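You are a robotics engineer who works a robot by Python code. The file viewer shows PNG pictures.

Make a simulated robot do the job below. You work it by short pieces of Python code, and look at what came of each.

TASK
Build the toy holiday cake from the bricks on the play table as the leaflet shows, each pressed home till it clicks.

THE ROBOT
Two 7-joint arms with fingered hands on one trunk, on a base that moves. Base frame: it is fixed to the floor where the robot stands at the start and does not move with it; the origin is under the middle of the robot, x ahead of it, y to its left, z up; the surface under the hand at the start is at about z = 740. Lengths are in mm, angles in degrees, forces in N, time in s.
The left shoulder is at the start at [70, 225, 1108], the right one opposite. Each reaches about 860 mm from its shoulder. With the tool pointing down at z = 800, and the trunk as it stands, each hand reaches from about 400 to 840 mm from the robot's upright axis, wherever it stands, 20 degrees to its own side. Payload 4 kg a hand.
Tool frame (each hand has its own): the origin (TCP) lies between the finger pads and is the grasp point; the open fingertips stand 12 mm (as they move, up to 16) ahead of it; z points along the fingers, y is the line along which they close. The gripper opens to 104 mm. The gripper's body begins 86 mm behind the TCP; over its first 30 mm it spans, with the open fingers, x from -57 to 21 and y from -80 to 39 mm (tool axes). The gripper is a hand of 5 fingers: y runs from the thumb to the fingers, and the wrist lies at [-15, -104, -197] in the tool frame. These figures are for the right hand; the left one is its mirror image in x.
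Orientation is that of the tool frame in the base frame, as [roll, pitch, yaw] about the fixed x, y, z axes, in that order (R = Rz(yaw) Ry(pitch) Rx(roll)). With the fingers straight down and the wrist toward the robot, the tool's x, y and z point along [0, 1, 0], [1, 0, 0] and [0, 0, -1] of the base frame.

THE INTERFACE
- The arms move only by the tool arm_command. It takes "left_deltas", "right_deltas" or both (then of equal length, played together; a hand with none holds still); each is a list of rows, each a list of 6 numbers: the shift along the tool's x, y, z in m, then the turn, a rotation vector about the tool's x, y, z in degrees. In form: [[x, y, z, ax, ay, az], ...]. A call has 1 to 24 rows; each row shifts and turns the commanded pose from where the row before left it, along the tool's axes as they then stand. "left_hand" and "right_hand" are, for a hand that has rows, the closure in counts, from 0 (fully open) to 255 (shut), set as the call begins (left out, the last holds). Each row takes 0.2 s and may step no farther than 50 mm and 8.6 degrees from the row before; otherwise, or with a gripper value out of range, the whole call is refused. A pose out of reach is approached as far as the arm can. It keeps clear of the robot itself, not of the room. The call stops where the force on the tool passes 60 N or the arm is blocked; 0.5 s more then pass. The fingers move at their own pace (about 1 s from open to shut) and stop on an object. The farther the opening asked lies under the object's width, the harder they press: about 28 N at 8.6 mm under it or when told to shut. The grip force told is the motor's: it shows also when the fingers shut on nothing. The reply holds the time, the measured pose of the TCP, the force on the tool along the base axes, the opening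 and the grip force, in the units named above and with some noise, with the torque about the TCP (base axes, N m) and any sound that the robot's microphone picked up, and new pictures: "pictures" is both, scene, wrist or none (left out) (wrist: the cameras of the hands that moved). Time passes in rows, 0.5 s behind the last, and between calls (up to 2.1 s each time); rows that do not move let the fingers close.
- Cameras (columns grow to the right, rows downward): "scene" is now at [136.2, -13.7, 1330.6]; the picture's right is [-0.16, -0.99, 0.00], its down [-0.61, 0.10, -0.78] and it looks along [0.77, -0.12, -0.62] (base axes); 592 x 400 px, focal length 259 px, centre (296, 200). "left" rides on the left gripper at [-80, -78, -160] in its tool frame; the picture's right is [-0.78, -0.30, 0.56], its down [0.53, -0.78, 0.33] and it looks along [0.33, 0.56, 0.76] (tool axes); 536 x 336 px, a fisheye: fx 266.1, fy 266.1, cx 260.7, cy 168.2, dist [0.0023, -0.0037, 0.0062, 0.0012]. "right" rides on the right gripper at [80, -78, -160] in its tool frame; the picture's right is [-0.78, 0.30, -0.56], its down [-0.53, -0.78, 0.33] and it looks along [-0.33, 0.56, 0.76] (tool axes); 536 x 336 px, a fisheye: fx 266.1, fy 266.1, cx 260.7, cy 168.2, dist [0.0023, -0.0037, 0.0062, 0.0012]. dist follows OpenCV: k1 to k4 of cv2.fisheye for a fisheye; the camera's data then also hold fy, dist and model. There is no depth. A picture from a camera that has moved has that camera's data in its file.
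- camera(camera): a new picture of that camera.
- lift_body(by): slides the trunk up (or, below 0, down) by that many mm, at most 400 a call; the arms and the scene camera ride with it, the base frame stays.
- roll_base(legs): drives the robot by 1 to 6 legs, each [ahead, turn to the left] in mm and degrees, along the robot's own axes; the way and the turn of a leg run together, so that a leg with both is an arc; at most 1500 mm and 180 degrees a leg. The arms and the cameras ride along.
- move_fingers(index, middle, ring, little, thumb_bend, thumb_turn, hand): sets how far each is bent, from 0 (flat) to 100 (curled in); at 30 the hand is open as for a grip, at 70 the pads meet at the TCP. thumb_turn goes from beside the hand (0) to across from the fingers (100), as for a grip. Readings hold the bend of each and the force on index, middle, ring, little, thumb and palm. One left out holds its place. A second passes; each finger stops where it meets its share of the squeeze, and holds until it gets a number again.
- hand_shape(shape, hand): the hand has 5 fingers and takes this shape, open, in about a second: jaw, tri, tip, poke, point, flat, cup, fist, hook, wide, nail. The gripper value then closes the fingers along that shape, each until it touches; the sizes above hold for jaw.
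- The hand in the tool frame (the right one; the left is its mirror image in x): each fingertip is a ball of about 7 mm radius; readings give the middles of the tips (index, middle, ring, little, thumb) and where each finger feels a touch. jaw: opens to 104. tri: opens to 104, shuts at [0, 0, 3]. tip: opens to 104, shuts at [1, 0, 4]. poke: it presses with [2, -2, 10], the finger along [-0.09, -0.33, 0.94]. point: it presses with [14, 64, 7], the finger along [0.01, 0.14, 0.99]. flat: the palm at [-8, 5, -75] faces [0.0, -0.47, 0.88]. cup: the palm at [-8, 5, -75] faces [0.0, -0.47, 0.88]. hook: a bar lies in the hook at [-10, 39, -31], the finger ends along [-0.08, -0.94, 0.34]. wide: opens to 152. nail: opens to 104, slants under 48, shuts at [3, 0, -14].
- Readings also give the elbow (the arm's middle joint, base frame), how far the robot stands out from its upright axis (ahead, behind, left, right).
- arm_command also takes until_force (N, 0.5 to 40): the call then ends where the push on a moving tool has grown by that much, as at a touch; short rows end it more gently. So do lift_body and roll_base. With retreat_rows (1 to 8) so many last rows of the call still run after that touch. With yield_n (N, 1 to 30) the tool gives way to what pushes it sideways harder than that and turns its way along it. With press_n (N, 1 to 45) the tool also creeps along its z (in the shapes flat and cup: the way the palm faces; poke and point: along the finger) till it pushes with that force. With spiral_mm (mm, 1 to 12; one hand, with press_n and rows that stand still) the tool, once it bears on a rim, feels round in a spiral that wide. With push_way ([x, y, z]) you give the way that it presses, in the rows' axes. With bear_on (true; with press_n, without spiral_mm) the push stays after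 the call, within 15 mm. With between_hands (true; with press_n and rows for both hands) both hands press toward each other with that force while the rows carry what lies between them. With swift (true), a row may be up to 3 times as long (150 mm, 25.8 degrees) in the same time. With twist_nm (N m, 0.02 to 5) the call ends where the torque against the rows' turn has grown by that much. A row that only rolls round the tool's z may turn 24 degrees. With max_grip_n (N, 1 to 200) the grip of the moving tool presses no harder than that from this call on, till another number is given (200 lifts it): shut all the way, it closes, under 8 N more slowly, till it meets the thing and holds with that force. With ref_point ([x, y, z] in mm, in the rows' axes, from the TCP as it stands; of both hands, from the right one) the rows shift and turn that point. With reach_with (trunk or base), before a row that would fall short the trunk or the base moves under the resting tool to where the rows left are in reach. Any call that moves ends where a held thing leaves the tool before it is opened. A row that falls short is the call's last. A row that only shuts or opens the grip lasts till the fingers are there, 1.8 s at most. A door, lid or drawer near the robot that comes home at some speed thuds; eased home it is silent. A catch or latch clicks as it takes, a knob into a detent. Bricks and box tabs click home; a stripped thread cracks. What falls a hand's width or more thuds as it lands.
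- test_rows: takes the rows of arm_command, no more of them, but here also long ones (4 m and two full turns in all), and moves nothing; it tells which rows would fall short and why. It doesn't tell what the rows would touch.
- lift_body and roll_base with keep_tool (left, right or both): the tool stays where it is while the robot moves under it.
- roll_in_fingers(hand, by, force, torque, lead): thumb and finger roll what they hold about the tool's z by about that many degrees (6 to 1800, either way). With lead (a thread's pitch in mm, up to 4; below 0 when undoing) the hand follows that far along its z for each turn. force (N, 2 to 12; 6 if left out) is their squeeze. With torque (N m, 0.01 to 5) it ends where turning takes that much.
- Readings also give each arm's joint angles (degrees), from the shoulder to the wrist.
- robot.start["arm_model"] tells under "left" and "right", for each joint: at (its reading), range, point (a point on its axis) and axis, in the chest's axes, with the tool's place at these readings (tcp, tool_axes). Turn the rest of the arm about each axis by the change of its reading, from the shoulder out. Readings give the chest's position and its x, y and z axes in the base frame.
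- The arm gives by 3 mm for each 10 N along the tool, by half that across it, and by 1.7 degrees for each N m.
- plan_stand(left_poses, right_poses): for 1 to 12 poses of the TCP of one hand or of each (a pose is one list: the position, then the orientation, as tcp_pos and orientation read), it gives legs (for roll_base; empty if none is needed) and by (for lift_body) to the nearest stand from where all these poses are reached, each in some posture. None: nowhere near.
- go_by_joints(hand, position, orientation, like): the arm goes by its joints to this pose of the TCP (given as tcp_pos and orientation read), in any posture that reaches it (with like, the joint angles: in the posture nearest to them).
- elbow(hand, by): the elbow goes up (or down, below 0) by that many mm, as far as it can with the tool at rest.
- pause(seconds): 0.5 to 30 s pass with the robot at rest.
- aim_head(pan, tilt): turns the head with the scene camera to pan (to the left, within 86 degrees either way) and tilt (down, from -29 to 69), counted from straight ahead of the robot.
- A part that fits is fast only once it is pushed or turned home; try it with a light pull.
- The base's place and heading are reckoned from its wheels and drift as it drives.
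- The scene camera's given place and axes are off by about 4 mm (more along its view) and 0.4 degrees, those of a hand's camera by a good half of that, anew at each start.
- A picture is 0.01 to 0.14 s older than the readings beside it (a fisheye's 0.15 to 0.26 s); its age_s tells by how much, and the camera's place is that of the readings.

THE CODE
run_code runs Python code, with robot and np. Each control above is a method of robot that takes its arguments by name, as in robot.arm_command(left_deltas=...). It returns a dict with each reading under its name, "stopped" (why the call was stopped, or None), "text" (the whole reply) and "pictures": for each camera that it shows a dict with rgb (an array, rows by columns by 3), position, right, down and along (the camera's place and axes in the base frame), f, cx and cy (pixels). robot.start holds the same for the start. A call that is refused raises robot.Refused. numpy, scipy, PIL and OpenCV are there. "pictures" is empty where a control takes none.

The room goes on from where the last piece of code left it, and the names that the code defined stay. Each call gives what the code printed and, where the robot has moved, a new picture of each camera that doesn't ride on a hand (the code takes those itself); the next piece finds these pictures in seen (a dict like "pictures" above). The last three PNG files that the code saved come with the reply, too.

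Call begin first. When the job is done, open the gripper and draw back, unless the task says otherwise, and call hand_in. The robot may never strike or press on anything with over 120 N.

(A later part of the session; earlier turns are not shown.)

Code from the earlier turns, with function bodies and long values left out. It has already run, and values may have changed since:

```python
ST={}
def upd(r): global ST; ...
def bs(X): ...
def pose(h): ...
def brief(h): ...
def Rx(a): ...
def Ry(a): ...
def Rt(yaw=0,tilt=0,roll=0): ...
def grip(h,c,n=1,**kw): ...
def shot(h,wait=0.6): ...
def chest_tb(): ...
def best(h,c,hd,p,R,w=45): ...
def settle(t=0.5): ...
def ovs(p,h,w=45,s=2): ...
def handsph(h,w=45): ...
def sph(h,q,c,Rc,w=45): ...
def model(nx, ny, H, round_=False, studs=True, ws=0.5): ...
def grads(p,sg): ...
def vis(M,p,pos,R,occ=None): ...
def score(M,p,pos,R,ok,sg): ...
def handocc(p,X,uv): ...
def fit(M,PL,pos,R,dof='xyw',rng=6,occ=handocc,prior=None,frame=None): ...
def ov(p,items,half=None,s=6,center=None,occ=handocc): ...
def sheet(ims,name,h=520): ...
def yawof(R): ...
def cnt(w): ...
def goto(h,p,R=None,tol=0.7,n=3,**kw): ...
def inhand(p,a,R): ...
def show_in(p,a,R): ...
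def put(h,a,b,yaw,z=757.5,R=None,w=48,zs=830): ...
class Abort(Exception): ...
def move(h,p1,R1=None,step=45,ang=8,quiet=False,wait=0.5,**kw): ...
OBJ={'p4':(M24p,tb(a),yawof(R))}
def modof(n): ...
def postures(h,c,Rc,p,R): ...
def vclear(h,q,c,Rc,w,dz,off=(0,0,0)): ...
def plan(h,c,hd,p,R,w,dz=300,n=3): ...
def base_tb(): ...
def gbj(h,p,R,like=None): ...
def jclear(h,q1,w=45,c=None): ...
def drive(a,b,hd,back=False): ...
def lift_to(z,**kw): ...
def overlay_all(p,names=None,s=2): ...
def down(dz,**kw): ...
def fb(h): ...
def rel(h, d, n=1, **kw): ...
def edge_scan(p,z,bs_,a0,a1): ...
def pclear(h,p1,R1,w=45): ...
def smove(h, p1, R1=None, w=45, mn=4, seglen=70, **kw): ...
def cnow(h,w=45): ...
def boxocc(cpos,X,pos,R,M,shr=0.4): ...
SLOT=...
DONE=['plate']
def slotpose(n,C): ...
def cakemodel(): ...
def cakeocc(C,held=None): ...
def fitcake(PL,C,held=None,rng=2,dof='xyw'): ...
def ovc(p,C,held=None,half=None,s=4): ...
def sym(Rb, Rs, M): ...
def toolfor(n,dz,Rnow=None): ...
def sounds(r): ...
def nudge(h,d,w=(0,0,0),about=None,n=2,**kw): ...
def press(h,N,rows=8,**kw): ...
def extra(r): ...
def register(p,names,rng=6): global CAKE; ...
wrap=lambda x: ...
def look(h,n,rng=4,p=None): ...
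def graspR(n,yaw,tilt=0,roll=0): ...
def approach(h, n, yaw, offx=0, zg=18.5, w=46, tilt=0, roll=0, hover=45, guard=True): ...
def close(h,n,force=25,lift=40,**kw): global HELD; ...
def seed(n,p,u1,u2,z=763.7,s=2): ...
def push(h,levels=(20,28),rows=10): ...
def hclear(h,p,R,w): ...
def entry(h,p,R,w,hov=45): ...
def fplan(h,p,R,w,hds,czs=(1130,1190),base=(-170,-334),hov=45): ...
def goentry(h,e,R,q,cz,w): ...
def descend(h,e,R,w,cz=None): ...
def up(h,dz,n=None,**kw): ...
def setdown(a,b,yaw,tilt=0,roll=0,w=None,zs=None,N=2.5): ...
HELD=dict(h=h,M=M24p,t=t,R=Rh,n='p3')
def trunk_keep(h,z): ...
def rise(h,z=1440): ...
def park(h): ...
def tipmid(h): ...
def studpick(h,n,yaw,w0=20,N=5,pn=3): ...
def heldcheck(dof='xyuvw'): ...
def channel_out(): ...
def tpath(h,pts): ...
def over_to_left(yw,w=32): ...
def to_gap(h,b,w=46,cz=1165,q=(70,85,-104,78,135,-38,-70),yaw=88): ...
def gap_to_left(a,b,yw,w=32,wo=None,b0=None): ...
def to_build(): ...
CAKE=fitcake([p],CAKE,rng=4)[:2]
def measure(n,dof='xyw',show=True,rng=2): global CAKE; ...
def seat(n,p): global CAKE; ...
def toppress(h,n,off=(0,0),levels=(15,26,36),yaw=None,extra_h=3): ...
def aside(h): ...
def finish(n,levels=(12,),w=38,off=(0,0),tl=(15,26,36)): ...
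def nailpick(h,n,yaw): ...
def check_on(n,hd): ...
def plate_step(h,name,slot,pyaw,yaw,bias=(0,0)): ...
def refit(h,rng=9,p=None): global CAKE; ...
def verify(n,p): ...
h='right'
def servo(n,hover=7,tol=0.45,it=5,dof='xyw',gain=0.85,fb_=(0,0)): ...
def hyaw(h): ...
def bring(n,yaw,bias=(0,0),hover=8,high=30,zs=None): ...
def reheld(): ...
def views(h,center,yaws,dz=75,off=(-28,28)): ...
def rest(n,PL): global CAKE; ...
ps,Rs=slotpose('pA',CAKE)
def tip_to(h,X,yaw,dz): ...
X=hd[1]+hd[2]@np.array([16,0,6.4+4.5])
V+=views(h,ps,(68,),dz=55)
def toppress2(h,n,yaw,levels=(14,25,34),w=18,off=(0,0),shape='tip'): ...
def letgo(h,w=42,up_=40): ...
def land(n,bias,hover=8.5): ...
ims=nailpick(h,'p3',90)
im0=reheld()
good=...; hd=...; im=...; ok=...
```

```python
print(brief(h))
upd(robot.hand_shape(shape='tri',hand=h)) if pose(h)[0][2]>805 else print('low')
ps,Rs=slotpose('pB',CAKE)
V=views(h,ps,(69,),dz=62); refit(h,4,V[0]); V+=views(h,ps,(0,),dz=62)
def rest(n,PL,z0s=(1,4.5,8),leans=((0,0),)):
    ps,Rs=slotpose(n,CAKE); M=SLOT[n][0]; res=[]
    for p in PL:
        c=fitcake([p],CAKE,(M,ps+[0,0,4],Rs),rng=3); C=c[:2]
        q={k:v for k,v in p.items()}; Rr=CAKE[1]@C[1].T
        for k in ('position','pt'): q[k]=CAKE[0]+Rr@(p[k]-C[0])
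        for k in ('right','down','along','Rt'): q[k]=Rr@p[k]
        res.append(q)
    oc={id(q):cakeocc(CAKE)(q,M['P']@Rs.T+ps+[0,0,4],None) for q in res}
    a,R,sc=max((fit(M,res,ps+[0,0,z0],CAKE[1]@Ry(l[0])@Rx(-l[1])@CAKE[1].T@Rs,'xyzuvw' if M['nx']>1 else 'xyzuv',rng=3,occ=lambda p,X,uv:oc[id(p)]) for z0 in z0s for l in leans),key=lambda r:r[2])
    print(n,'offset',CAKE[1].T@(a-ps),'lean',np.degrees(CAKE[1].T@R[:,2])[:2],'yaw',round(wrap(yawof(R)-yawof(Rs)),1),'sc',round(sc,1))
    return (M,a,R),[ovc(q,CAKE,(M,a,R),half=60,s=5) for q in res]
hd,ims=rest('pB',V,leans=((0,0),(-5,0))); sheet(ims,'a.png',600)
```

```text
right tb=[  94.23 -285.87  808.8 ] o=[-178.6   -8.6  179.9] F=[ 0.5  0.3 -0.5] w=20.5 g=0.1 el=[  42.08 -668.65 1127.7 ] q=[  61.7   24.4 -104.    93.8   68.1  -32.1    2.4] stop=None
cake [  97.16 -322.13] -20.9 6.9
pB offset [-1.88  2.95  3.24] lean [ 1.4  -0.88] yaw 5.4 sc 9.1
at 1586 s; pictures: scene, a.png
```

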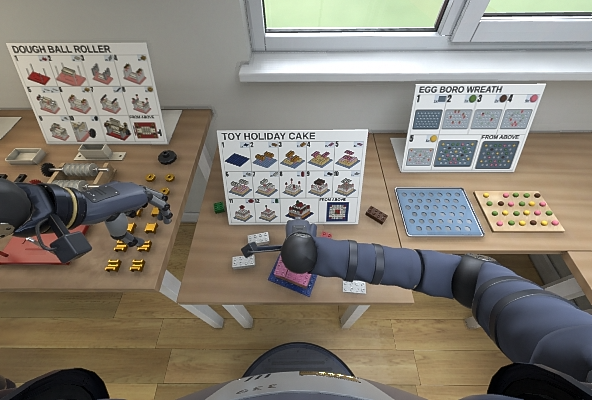

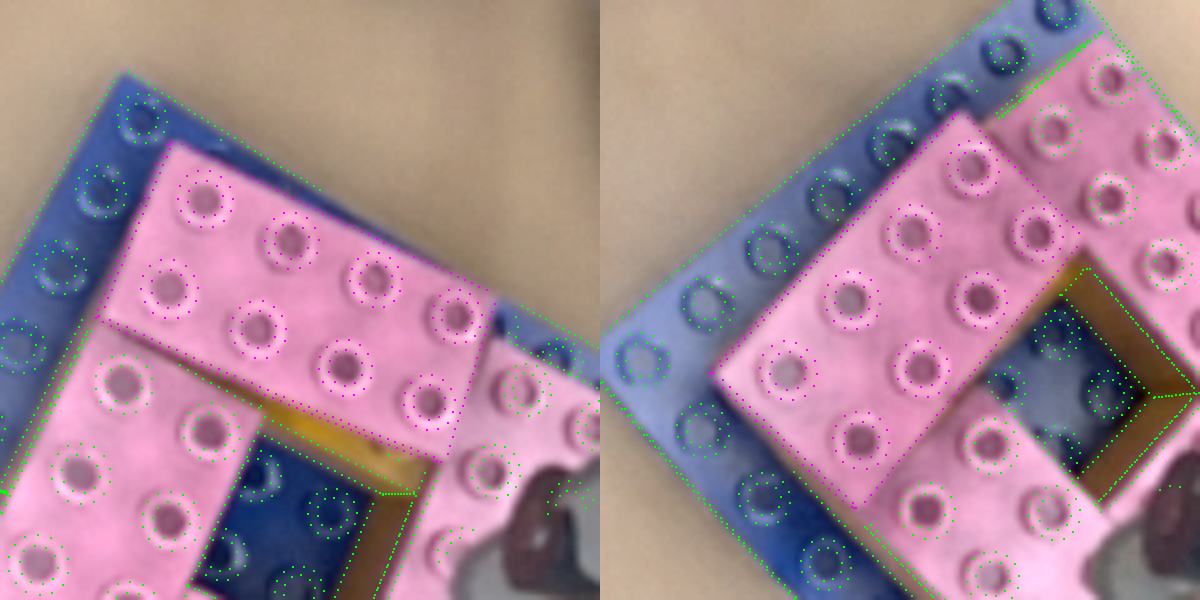

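```python
def ease(h,n,hd,at,vec,yaw=-21):
    upd(robot.hand_shape(shape='poke',hand=h)); grip(h,255,1) if False else None; settle()
    M=SLOT[n][0]; X=hd[1]+hd[2]@np.array([at[0],at[1],M['H']+4.5])
    tip=np.array([2.2 if h=='right' else -2.2,0.4,3.4]); Rg=Rt(yaw)
    move(h,X+[0,0,22]-Rg@tip,Rg,step=15)
    for i in range(2):
        p=shot(h); c=fitcake([p],CAKE,hd,rng=2); nudge(h,X+(c[0]-CAKE[0])+[0,0,10]-(p['pt']+p['Rt']@tip),n=2)
    nudge(h,[0,0,-12],n=10,until_force=1.5); fb(h)
    nudge(h,CAKE[1]@np.array([vec[0],vec[1],0.]),n=8,press_n=1.5,push_way=[0,0,1]); fb(h)
    up(h,40); upd(robot.hand_shape(shape='tri',hand=h)); grip(h,cnt(44),2)
ease(h,'pB',hd,(16,0),(2.5,-5.5))
V=views(h,ps,(0,),dz=55); refit(h,6,V[0]); V+=views(h,ps,(68,),dz=55); hd,ims=rest('pB',V); sheet(ims,'a.png',450)
```

```text
STOP stopped in row 6 (right hand): the force on the tool changed by as much as was asked; the commanded pose now l
right tb=[ 108.06 -290.27  787.7 ] o=[179.9   0.   84.3] F=[-0.2  0.4 -0.5] w=0.2 g=0.0 
    [[2.2, 0.1, 3.7], [-9.1, -3.4, -46.3], [-24.8, -6.4, -54.7], [-37.0, -7.8, -62.5], [6.0, -2.8, -40.7]] [0.5, 0.0, 0.0, 0.0, 0.1, 0.0] [[4.9, 3.1, 11.8], None, None, None, None]
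right tb=[ 107.35 -294.01  787.5 ] o=[179.9   0.   84.3] F=[-0.4  0.1  1.4] w=0.2 g=0.0 
    [[1.6, -0.2, 3.1], [-9.1, -3.4, -46.3], [-24.8, -6.4, -54.7], [-37.0, -7.8, -62.5], [5.7, -4.0, -41.2]] [1.8, 0.1, 0.1, 0.0, 0.0, 0.0] [[-0.8, 3.6, 9.3], None, None, None, None]
cake [  98.66 -323.26] -21.7 6.4
pB offset [0.33 1.22 3.54] lean [ 0.76 -1.79] yaw -0.1 sc 8.8
at 1606 s; pictures: scene, a.png
```

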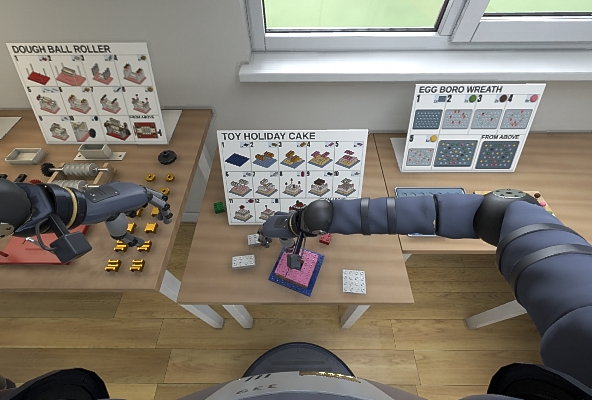

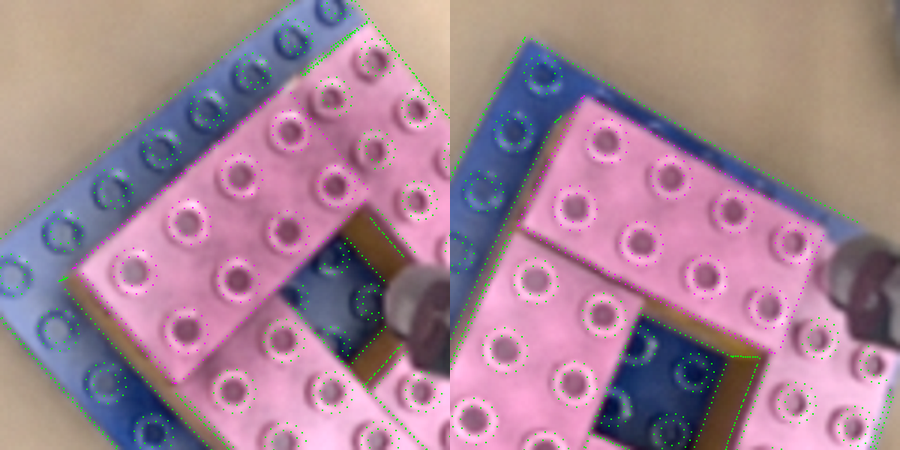

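```python
ease(h,'pB',hd,(0,0),(0.3,-2.5))
V=views(h,ps,(0,),dz=55); refit(h,6,V[0]); V+=views(h,ps,(68,),dz=55); hd,ims=rest('pB',V); sheet(ims,'a.png',450)
```

```text
STOP stopped in row 9 (right hand): the force on the tool changed by as much as was asked; the commanded pose now l
right tb=[  94.51 -287.5   786.1 ] o=[-179.8   -0.3   84.8] F=[-0.6  0.   1.8] w=0.0 g=0.1 
    [[1.3, -0.3, 3.4], [-8.7, -3.6, -46.6], [-25.2, -7.5, -54.9], [-37.1, -9.3, -61.4], [5.8, -2.6, -41.4]] [1.6, 0.0, 0.0, 0.0, 0.0, 0.1] [[4.8, 4.2, 8.3], None, None, None, None]
right tb=[  94.88 -291.85  787.1 ] o=[-179.8   -0.2   84.8] F=[-0.1 -0.1  1. ] w=0.0 g=0.0 
    [[1.4, 2.3, 3.6], [-8.7, -3.6, -46.6], [-25.2, -7.5, -54.9], [-37.1, -9.3, -61.4], [5.8, -2.6, -41.4]] [0.9, 0.0, 0.0, 0.0, 0.0, 0.1] [[4.1, 7.2, 11.7], None, None, None, None]
cake [ 100.56 -325.29] -22.1 6.2
pB offset [-0.02  0.22  2.86] lean [0.56 0.35] yaw -0.0 sc 8.1
at 1628 s; pictures: scene, a.png
```

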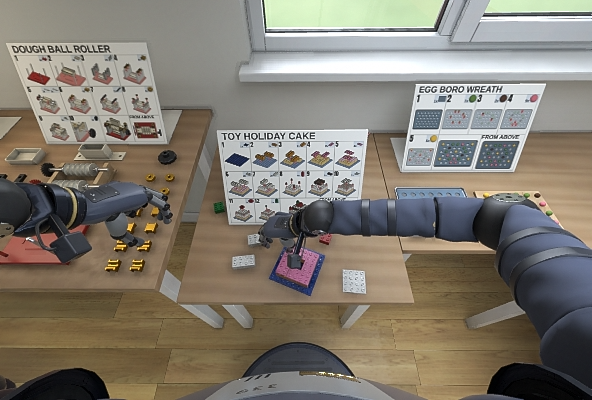

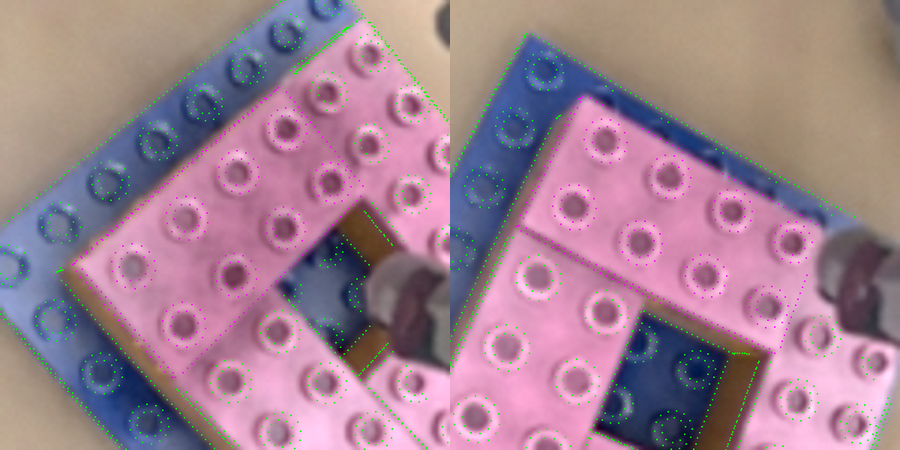

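```python
import inspect
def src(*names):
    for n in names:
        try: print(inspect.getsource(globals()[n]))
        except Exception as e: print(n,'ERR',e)
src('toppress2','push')
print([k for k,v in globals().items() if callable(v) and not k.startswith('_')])
print(DONE); print(OBJ.keys()); print(SLOT)
```

```text
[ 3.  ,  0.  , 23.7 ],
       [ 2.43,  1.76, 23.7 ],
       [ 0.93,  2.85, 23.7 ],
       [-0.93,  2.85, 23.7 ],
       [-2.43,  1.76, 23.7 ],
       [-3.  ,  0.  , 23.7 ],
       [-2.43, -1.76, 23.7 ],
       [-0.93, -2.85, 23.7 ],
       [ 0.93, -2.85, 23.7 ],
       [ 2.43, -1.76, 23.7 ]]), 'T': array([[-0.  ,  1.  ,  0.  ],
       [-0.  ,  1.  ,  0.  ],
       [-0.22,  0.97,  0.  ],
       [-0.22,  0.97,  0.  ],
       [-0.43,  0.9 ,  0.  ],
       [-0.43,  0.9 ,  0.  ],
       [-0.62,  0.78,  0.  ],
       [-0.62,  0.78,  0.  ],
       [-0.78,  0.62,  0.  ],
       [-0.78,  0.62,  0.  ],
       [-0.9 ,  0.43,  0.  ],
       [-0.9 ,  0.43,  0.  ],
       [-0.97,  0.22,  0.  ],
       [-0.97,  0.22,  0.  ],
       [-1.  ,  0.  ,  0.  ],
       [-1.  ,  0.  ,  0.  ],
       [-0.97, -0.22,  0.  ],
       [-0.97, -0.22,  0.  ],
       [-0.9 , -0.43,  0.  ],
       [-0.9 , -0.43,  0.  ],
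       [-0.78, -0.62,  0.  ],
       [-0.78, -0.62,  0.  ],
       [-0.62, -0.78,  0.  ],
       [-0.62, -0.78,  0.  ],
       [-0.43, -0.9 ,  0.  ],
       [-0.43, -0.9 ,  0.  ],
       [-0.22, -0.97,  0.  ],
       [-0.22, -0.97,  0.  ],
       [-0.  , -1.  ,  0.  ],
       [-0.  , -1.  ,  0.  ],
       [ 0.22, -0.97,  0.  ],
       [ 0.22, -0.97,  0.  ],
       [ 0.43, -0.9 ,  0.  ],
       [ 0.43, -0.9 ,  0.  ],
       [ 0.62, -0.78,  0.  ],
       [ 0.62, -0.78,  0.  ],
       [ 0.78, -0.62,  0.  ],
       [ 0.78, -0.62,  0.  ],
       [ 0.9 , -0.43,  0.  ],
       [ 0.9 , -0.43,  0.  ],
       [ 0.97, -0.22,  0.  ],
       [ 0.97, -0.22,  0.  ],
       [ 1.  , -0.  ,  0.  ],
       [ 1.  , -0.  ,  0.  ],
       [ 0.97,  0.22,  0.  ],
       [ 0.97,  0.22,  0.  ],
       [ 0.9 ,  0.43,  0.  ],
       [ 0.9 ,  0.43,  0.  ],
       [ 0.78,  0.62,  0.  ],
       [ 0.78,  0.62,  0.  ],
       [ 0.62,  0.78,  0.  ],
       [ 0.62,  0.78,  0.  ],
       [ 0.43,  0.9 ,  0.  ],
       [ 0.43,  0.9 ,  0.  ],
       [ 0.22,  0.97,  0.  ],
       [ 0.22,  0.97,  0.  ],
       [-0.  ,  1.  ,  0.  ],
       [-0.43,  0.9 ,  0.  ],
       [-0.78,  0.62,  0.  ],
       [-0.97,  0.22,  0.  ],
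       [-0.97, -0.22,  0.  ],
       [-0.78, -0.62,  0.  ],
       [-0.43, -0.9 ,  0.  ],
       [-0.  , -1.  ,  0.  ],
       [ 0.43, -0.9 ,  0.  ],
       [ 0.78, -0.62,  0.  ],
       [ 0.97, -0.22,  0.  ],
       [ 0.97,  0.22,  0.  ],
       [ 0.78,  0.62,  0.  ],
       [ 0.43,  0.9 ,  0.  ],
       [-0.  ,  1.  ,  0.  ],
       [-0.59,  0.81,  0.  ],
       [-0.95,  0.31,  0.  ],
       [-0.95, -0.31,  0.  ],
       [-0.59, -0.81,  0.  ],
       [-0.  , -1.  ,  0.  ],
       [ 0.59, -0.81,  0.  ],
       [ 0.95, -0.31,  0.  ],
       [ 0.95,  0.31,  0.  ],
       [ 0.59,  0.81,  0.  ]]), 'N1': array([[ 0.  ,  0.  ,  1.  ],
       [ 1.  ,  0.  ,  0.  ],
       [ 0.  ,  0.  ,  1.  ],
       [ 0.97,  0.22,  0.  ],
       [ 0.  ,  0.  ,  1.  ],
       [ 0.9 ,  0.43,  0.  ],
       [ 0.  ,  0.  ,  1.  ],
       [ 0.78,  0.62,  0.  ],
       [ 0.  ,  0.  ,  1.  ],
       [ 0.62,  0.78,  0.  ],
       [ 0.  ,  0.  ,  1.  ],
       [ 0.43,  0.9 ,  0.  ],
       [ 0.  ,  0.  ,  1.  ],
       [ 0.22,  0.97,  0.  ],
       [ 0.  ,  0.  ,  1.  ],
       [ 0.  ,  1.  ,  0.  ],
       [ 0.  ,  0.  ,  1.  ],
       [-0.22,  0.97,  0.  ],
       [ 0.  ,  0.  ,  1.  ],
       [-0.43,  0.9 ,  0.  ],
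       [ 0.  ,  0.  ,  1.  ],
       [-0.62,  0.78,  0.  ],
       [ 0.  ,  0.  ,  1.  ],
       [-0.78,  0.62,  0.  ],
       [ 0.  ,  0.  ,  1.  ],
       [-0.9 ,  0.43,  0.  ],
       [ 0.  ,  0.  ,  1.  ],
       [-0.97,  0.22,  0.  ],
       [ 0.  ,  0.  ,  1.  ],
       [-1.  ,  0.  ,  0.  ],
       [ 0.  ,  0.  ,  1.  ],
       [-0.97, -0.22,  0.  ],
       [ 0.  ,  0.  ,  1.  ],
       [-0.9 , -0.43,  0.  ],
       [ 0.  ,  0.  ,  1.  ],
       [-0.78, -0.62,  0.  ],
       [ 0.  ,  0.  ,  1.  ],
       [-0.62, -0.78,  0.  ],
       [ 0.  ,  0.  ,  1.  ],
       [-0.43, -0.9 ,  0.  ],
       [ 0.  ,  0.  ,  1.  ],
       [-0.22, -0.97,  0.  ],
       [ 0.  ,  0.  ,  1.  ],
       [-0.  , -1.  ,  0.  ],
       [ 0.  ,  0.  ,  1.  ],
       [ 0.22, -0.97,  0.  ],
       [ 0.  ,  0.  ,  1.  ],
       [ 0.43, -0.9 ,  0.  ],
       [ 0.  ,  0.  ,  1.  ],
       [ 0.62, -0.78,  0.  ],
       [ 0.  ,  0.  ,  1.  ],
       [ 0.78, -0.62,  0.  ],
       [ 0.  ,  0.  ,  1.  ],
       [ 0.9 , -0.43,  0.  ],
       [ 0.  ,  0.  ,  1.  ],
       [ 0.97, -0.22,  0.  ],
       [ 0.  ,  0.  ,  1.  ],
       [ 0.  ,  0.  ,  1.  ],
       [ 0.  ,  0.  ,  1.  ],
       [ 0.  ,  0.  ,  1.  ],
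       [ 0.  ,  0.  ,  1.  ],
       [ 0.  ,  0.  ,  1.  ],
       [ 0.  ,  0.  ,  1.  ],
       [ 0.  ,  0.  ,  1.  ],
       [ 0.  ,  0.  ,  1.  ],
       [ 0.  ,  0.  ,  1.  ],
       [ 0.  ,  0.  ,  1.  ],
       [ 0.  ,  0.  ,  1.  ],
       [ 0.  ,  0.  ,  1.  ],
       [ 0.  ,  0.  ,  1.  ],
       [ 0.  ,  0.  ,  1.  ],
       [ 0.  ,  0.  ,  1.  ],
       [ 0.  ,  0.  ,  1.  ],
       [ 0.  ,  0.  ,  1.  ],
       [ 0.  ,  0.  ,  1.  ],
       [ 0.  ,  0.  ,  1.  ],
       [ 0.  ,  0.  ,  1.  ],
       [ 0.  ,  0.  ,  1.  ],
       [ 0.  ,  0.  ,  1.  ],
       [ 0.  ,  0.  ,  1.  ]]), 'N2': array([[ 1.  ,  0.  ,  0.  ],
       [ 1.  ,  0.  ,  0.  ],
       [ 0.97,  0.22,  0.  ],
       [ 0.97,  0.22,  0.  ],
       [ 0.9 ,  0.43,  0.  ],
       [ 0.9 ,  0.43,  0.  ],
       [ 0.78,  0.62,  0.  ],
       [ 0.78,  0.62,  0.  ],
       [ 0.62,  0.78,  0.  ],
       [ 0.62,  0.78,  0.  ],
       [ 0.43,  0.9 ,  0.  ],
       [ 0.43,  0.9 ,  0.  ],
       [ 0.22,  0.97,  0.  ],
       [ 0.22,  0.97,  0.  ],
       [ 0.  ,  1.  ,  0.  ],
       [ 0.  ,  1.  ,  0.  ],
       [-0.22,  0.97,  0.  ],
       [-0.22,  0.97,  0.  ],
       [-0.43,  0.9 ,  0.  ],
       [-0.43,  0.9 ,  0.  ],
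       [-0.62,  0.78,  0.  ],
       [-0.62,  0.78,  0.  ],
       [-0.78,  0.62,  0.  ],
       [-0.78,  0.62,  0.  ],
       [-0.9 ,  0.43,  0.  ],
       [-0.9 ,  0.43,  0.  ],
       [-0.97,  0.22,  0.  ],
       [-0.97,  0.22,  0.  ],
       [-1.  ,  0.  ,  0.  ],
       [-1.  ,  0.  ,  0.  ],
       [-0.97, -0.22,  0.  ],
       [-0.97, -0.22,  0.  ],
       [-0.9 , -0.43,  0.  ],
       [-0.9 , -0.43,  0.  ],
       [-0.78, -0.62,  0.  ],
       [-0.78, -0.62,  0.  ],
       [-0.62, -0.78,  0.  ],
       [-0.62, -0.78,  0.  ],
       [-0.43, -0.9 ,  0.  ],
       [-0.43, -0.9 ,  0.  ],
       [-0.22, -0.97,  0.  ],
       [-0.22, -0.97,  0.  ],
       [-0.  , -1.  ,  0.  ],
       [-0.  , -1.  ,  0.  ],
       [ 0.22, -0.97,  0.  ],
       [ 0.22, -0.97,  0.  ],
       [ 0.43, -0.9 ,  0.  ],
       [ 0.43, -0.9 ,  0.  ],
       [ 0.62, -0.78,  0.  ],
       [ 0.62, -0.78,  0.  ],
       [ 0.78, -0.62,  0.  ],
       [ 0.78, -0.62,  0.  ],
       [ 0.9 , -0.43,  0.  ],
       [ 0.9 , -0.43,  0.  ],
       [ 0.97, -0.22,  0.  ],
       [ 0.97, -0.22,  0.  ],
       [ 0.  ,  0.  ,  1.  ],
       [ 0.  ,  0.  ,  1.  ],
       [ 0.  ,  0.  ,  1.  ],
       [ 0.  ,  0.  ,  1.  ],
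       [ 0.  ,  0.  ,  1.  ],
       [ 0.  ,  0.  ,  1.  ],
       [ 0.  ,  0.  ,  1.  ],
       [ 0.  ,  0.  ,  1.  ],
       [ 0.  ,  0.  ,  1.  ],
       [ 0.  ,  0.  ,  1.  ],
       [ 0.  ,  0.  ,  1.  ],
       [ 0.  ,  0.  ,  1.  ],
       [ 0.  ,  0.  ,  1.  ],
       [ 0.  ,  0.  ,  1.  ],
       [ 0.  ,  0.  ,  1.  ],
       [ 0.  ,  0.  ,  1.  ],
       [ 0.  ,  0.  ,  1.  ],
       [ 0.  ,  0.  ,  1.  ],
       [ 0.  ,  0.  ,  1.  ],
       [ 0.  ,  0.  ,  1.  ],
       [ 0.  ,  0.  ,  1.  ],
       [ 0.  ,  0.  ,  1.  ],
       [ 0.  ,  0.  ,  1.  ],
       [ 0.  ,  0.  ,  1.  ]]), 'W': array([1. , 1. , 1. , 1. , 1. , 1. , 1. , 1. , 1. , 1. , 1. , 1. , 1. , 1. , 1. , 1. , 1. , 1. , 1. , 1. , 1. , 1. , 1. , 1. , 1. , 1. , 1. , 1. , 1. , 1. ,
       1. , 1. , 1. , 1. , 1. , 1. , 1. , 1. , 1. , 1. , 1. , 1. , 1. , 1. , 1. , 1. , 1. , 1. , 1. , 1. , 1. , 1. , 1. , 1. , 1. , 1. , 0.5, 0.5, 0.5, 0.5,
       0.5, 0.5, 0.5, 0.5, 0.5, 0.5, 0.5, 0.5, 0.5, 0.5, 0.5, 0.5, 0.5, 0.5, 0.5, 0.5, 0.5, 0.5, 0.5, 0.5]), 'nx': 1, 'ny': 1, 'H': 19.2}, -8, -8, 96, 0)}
at 1628 s; pictures: none, as the robot has not moved
```

```python
ok,im=toppress2('right','pB',-21); print(ok); sheet([im],'a.png',560)
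```

```text
STOP stopped in row 7 (right hand): the force on the tool changed by as much as was asked; the commanded pose now l
14 [] z 785.7 [-0.5, -1.1, 11.3] [9.6, 0.0, 0.0, 0.0, 3.2, 0.0]
25 [] z 782.9 [0.3, -2.2, 23.8] [15.0, 0.1, 0.0, 0.0, 11.8, 0.1]
34 [] z 782.7 [-1.4, -4.1, 34.3] [18.7, 0.1, 0.0, 0.1, 18.6, 0.1]
[1.4, 11.6, 3.2] [-0.6, -11.7, 0.8]
STOP stopped in row 3 (right hand): the held thing left the tool; the commanded pose is now the measured one
cake [ 100.39 -323.66] -21.9 5.5
pB height 0.5 lean (cake axes) [0.66 5.62] 5.8
False
at 1652 s; pictures: scene, a.png
```

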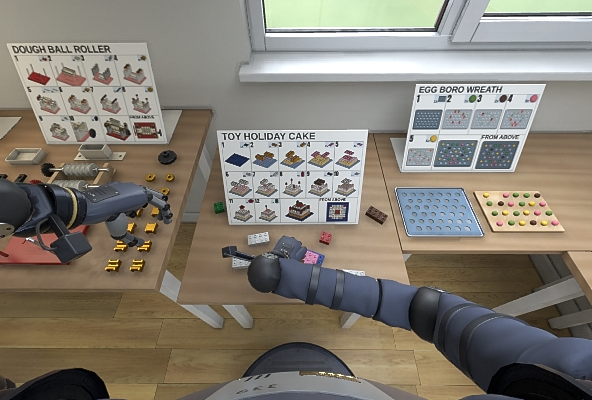

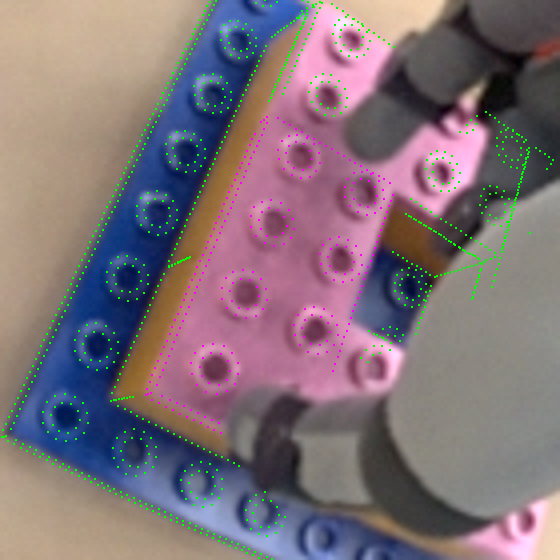

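```python
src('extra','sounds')
h='right'; up(h,30)
ps,_=slotpose('pB',CAKE)
V=views(h,ps,(-21,30,68)); hd,ims=rest('pB',V,z0s=(0.5,3)); sheet(ims,'a.png',520)
```

```text
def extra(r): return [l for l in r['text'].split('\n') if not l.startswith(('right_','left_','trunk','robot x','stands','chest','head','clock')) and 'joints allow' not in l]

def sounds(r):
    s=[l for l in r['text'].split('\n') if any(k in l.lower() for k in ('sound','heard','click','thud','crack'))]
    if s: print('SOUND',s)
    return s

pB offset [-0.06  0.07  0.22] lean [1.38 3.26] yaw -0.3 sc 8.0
at 1662 s; pictures: scene, a.png
```

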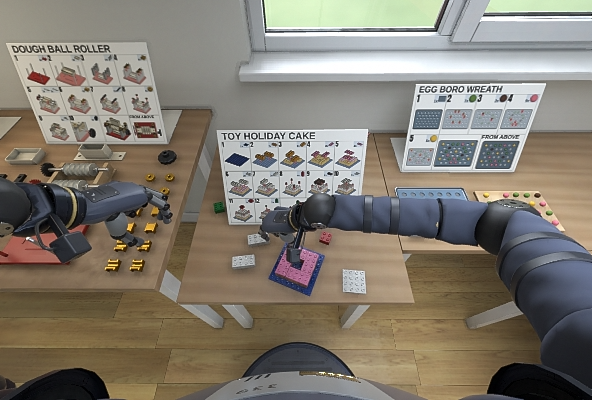

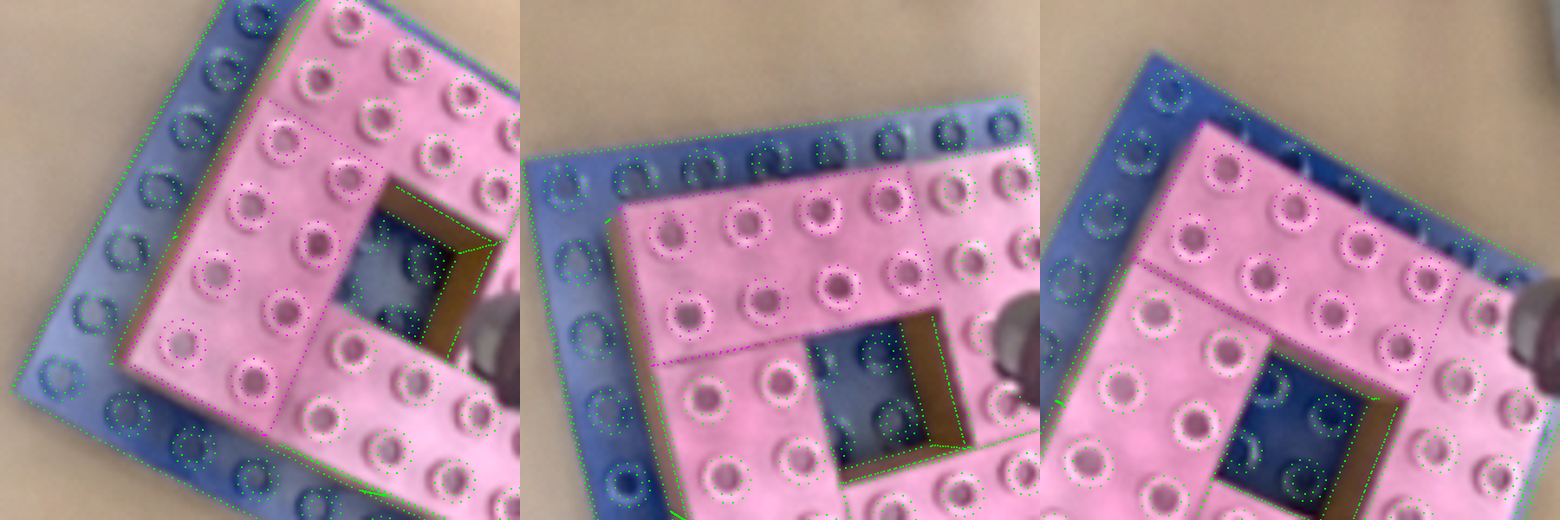

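```python
ok,im=toppress2('right','pB',-21,levels=(15,28,40),off=(0,-7)); print(ok); sheet([im],'a.png',560)
```

```text
STOP stopped in row 7 (right hand): the force on the tool changed by as much as was asked; the commanded pose now l
15 [] z 784.8 [-0.3, 0.4, 13.8] [7.8, 0.0, 0.0, 0.1, 8.4, 0.0]
28 ['heard: click'] z 783.3 [-1.8, -1.6, 28.1] [11.5, 0.0, 0.0, 0.1, 17.9, 0.0]
[1.0, 11.9, 2.9] [-0.5, -15.7, 2.4]
STOP stopped in row 3 (right hand): the held thing left the tool; the commanded pose is now the measured one
cake [  99.34 -323.64] -21.4 5.5
pB height -0.3 lean (cake axes) [0.74 2.64] 5.8
True
at 1682 s; pictures: scene, a.png
```

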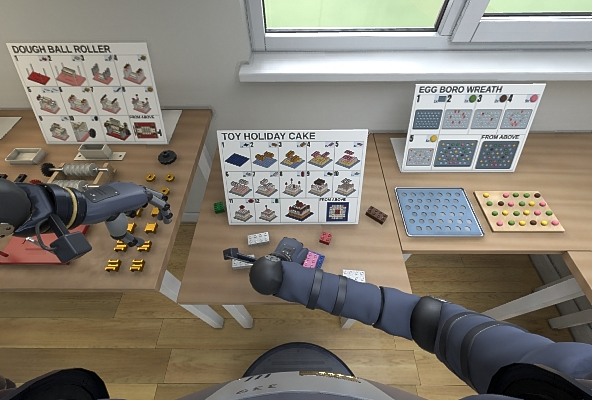

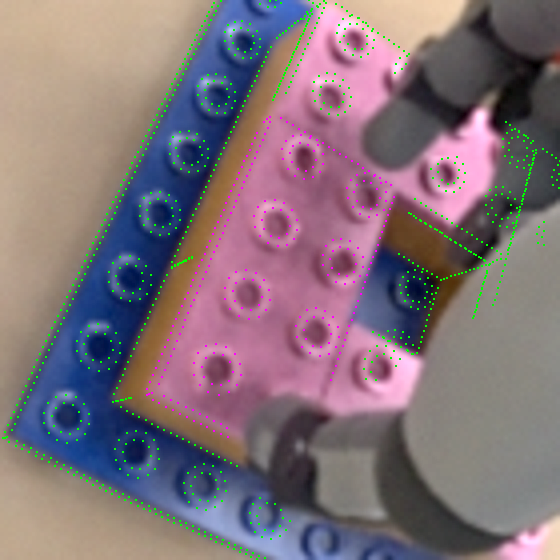

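```python
DONE.append('pB'); del OBJ['p3']; h='right'; up(h,50)
upd(robot.hand_shape(shape='tri',hand=h)); grip(h,cnt(46),2,max_grip_n=25)
print(brief(h))
print(tpath(h,[([184,-204,850],Rt(12)),([184,-204,758],Rt(12))]))
smove(h,bs([170,-215,860]),Rt(12),w=46,step=25)
approach(h,'w3',12); ims=close(h,'w3',lift=60); sheet(ims,'a.png',480)
```

```text
right tb=[  94.49 -294.03  841.2 ] o=[-179.9   -0.2   83.7] F=[-0.2  0.6 -0.6] w=45.1 g=0.1 el=[ -83.66 -567.26  985.1 ] q=[  25.     5.9  -71.9  102.3  -11.8 -106.1   89.1] stop=None
every row is in reach
w3 [ 185.87 -203.66] 101.7 moved [ 1.98 -0.12] sc 6.7
w3 [ 185.68 -203.22] 101.4 moved [-0.2   0.44] sc 6.3
w3 [ 184.9  -203.07] 101.4 moved [-0.77  0.16] sc 6.2
in hand [ 0.67 -0.35 17.83] tilt x,y [-0.03 -0.08] yaw 0.23
right tb=[ 185.49 -203.7   757.9 ] o=[-179.9    0.1  116.9] F=[-0.2  0.  -0.5] w=23.1 g=24.7 
    [[8.8, 19.0, 4.2], [-9.1, 19.3, 4.3], [-25.0, -6.2, -63.6], [-36.2, -7.2, -68.9], [0.4, -21.6, 3.0]] [11.8, 11.3, 0.1, 0.0, 23.0, 0.0] [[9.4, 14.6, 5.0], [-9.5, 15.0, 3.7], None, None, [-0.7, -17.3, 3.6]]
w3 [ 183.8  -203.45] 102.1 moved [-1.11 -0.38] sc 6.3
in hand [ 0.47 -1.54 17.83] tilt x,y [-0.02 -0.08] yaw -0.46
in hand [ 0.51 -1.41 17.83] tilt x,y [-0.01 -0.46] yaw 0.19
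w 23.1 g 25.3 sc 5.92565507967772
at 1704 s; pictures: scene, a.png
```

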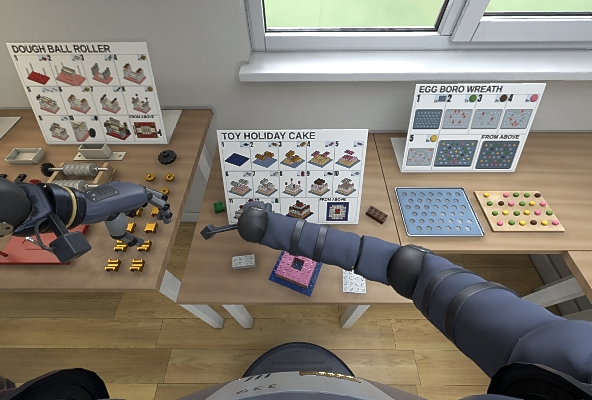

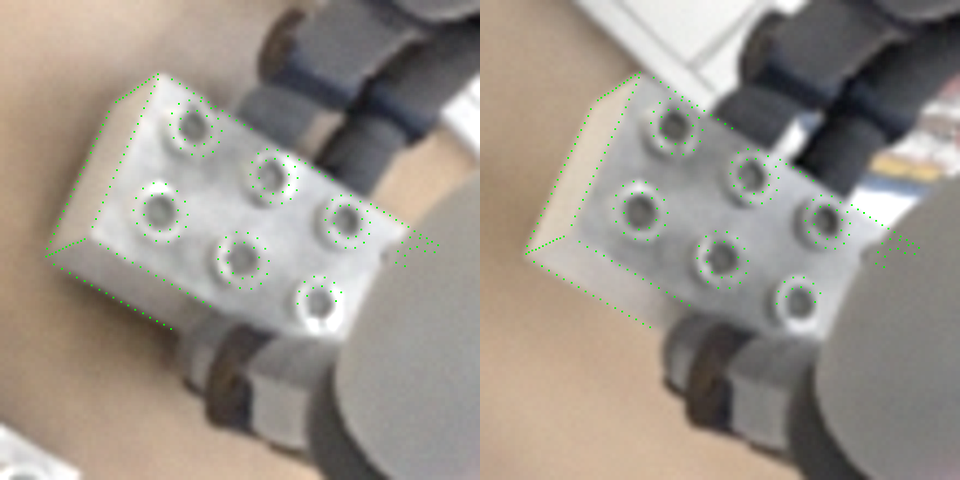

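```python
m=bring('wA',68); sheet([m['im']],'a.png',560)
```

```text
wA: go [  0.56  -1.71 -30.29] turn -0.7 sc 6.4 6.8 cake [  97.58 -325.39] -21.9
wA: go [ 1.76 -1.21 -8.21] turn -0.0 sc 6.7 6.6 cake [  98.16 -325.34] -21.8
wA: go [ 0.11 -0.54 -5.98] turn -0.1 sc 6.6 6.5 cake [  97.78 -325.92] -21.8
wA: go [ 0.06 -0.36 -6.04] turn -0.0 sc 6.6 6.6 cake [  97.81 -325.77] -21.7
at 1716 s; pictures: scene, a.png
```

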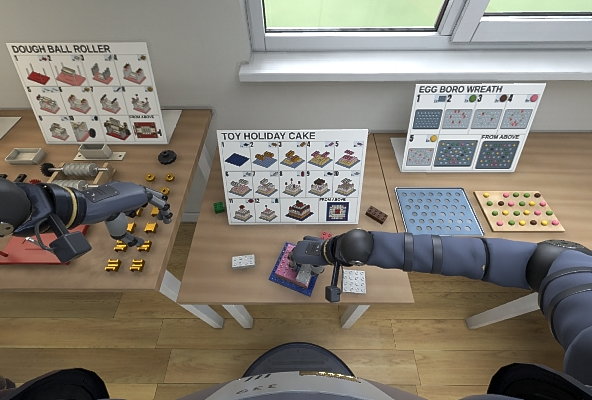

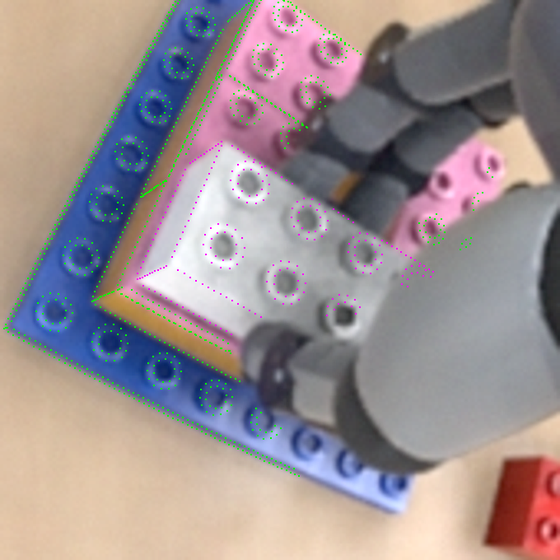

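```python
ok,hd,ims=finish('wA',levels=(20,28,33),w=42); print(ok); sheet(ims,'a.png',520)
```

```text
STOP stopped in row 4 (right hand): the force on the tool changed by as much as was asked; the commanded pose now l
wA: go [-1.44  0.14 -3.57] turn -3.0 sc 6.6 6.6 cake [  97.9  -325.65] -21.8
20 ['heard: click'] z 786.9 [1.1, -3.5, 21.0] [13.8, 11.1, 0.0, 0.1, 28.4, 0.0]
wA height -0.5 lean (cake axes) [0.02 0.31] 6.9
wA height 0.0 lean (cake axes) [0.17 0.3 ] 7.8
True
at 1727 s; pictures: scene, a.png
```

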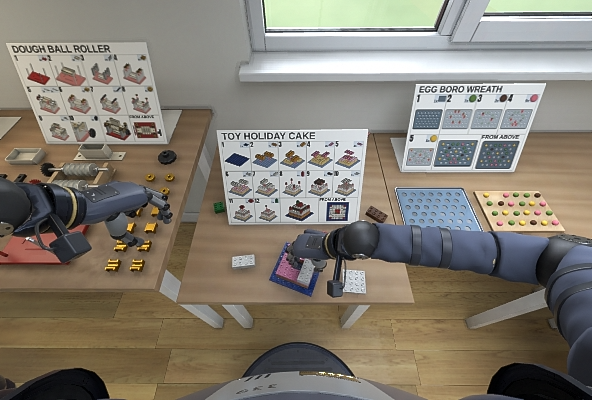

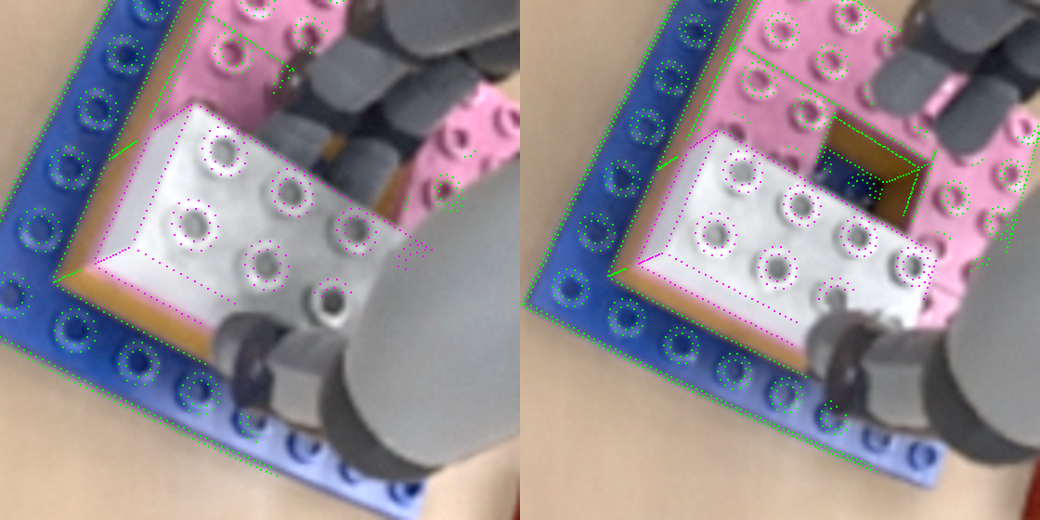

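```python
DONE.append('wA'); del OBJ['w3']; up(h,40)
t=tpath(h,[([112,-200,860],Rt(20)),([112,-166,850],Rt(7)),([112,-166,757],Rt(7))]); print(t)
if t.startswith('every'):
    smove(h,bs([112,-200,860]),Rt(20),w=46,step=25,seglen=150)
    approach(h,'w4',7); ims=close(h,'w4',lift=70); sheet(ims,'a.png',480)
```

```text
every row is in reach
w4 [ 112.22 -165.76] 97.1 moved [0.66 0.13] sc 6.9
w4 [ 112.19 -166.07] 97.2 moved [-0.03 -0.31] sc 6.5
w4 [ 112.48 -166.02] 97.3 moved [0.29 0.05] sc 6.2
in hand [ 0.33  0.75 19.12] tilt x,y [-0.01 -0.03] yaw -0.29
right tb=[ 111.9  -167.23  759.6 ] o=[-180.     0.   112.2] F=[-0.4  0.2  0.1] w=23.0 g=24.7 
    [[8.8, 19.3, 3.7], [-9.2, 20.5, 3.9], [-25.1, -6.0, -63.1], [-36.5, -7.3, -68.5], [0.0, -21.5, 2.3]] [12.6, 11.2, 0.1, 0.0, 23.8, 0.1] [[8.8, 15.6, 4.2], [-8.9, 15.8, 3.9], None, None, [-0.4, -16.2, 2.6]]
w4 [ 110.59 -166.11] 99.7 moved [-1.89 -0.09] sc 6.2
in hand [ 0.13 -1.29 19.22] tilt x,y [-0.   -0.03] yaw -2.75
in hand [ 0.05 -1.76 19.22] tilt x,y [0.64 0.55] yaw 0.79
w 22.6 g 25.0 sc 5.212219919459042
at 1746 s; pictures: scene, a.png
```

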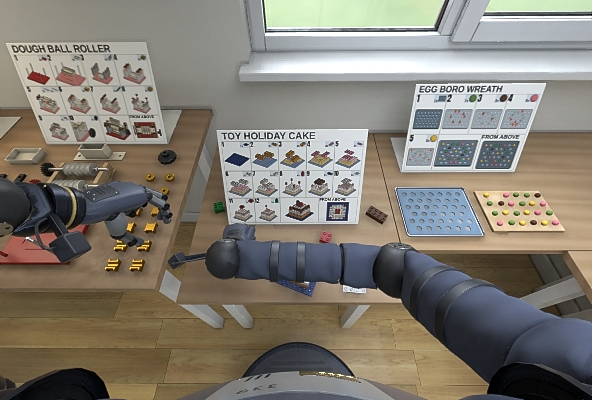

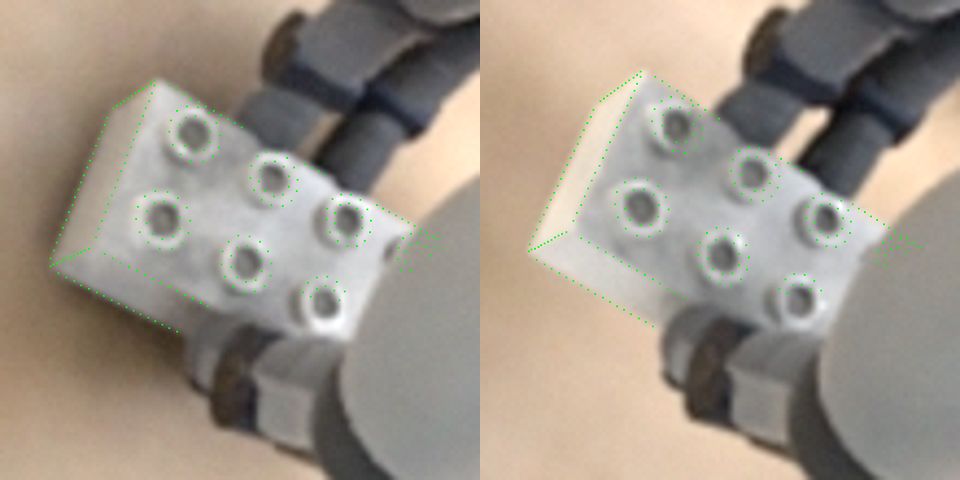

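```python
HELD['R']=HELD['R']; reheld()
m=bring('wB',68); sheet([m['im']],'a.png',560)
```

```text
in hand [-0.32 -1.51 19.22] tilt x,y [0.83 0.11] yaw -1.09
wB: go [ -0.1   -0.23 -29.4 ] turn 0.1 sc 6.2 8.7 cake [  98.   -327.28] -21.0
wB: go [-0.01  0.23 -8.75] turn -0.2 sc 6.3 8.0 cake [  98.22 -326.35] -21.0
at 1756 s; pictures: scene, a.png
```

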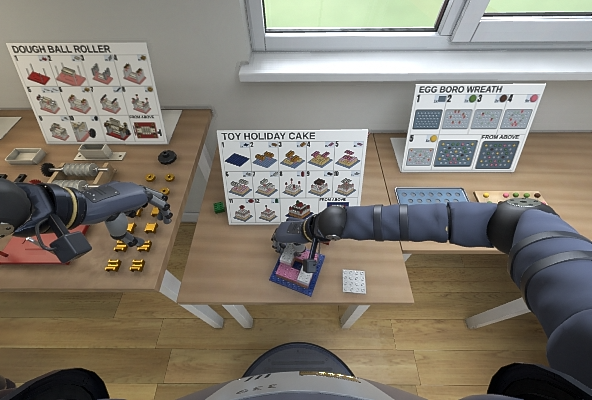

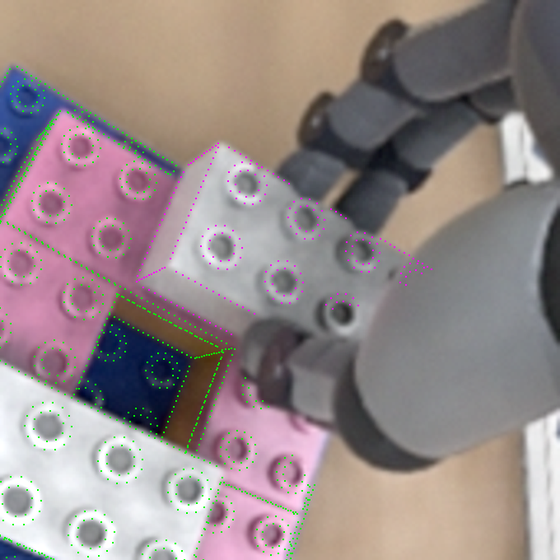

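```python
ok,hd,ims=finish('wB',levels=(20,28,33),w=42); print(ok); sheet(ims,'a.png',520)
```

```text
STOP stopped in row 8 (right hand): the force on the tool changed by as much as was asked; the commanded pose now l
wB: go [ 0.25 -0.03 -3.98] turn -0.0 sc 6.5 8.9 cake [  97.47 -327.14] -20.3
20 [] z 791.9 [0.2, -5.4, 20.1] [13.4, 10.7, 0.0, 0.0, 28.4, 0.0]
28 ['heard: click'] z 786.8 [-0.6, -4.8, 29.3] [13.4, 10.4, 0.0, 0.1, 32.4, 0.1]
wB height -0.7 lean (cake axes) [-0.86  0.83] 6.6
wB height -1.2 lean (cake axes) [0.06 0.27] 7.1
True
at 1771 s; pictures: scene, a.png
```

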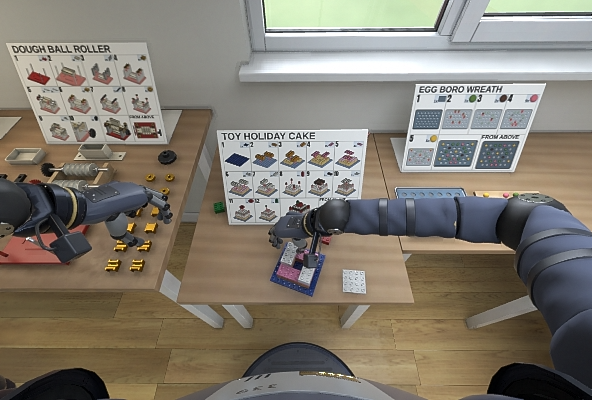

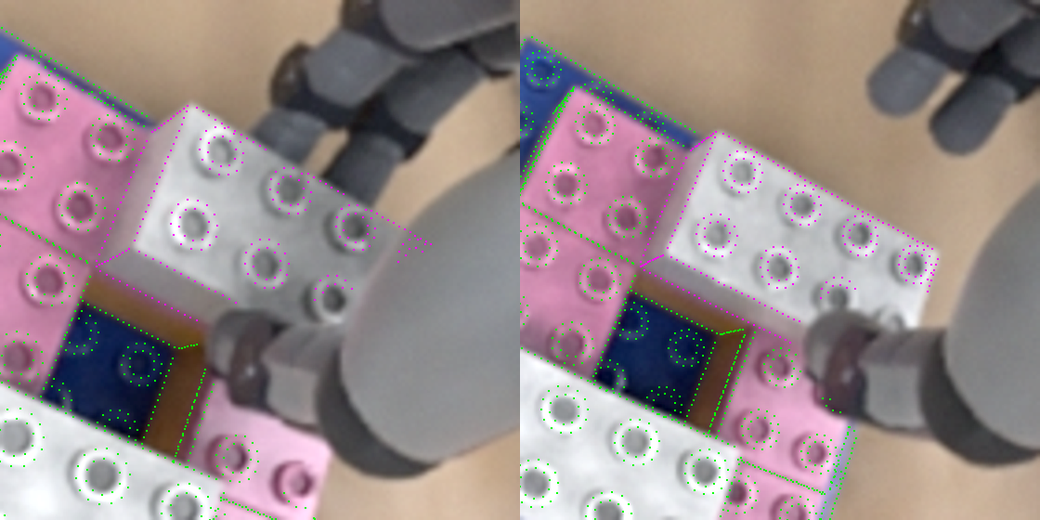

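```python
DONE.append('wB'); del OBJ['w4']; up(h,60)
move(h,bs([100,-450,930]),Rt(45),step=25)
rise('right'); print(brief('left')); park('right'); park('left')
print(base_tb(),chest_tb()[0]); print([l for l in ST['text'].split('\n') if l.startswith('stands')] if 'text' in ST else list(ST.keys()))
```

```text
left tb=[  58.05  -49.7  1208.9 ] o=[-180.     0.2   75.3] F=[ 1.3 -0.2 -0.5] w=42.0 g=0.0 el=[-243.57  227.21 1473.1 ] q=[ 30.6  97.9 -42.  142.3  70.3 -43.   25.1] stop=None
park path (255.2, 'gus2_3', 6)
park path (310.4, 'lpins', 43)
(array([-301.99, -328.53]), np.float64(1.0304331421689668)) [-301.11 -329.49 1437.6 ]
['stands out: [486.0, 270.0, 600.0, 599.0]']
at 1784 s; pictures: scene
```

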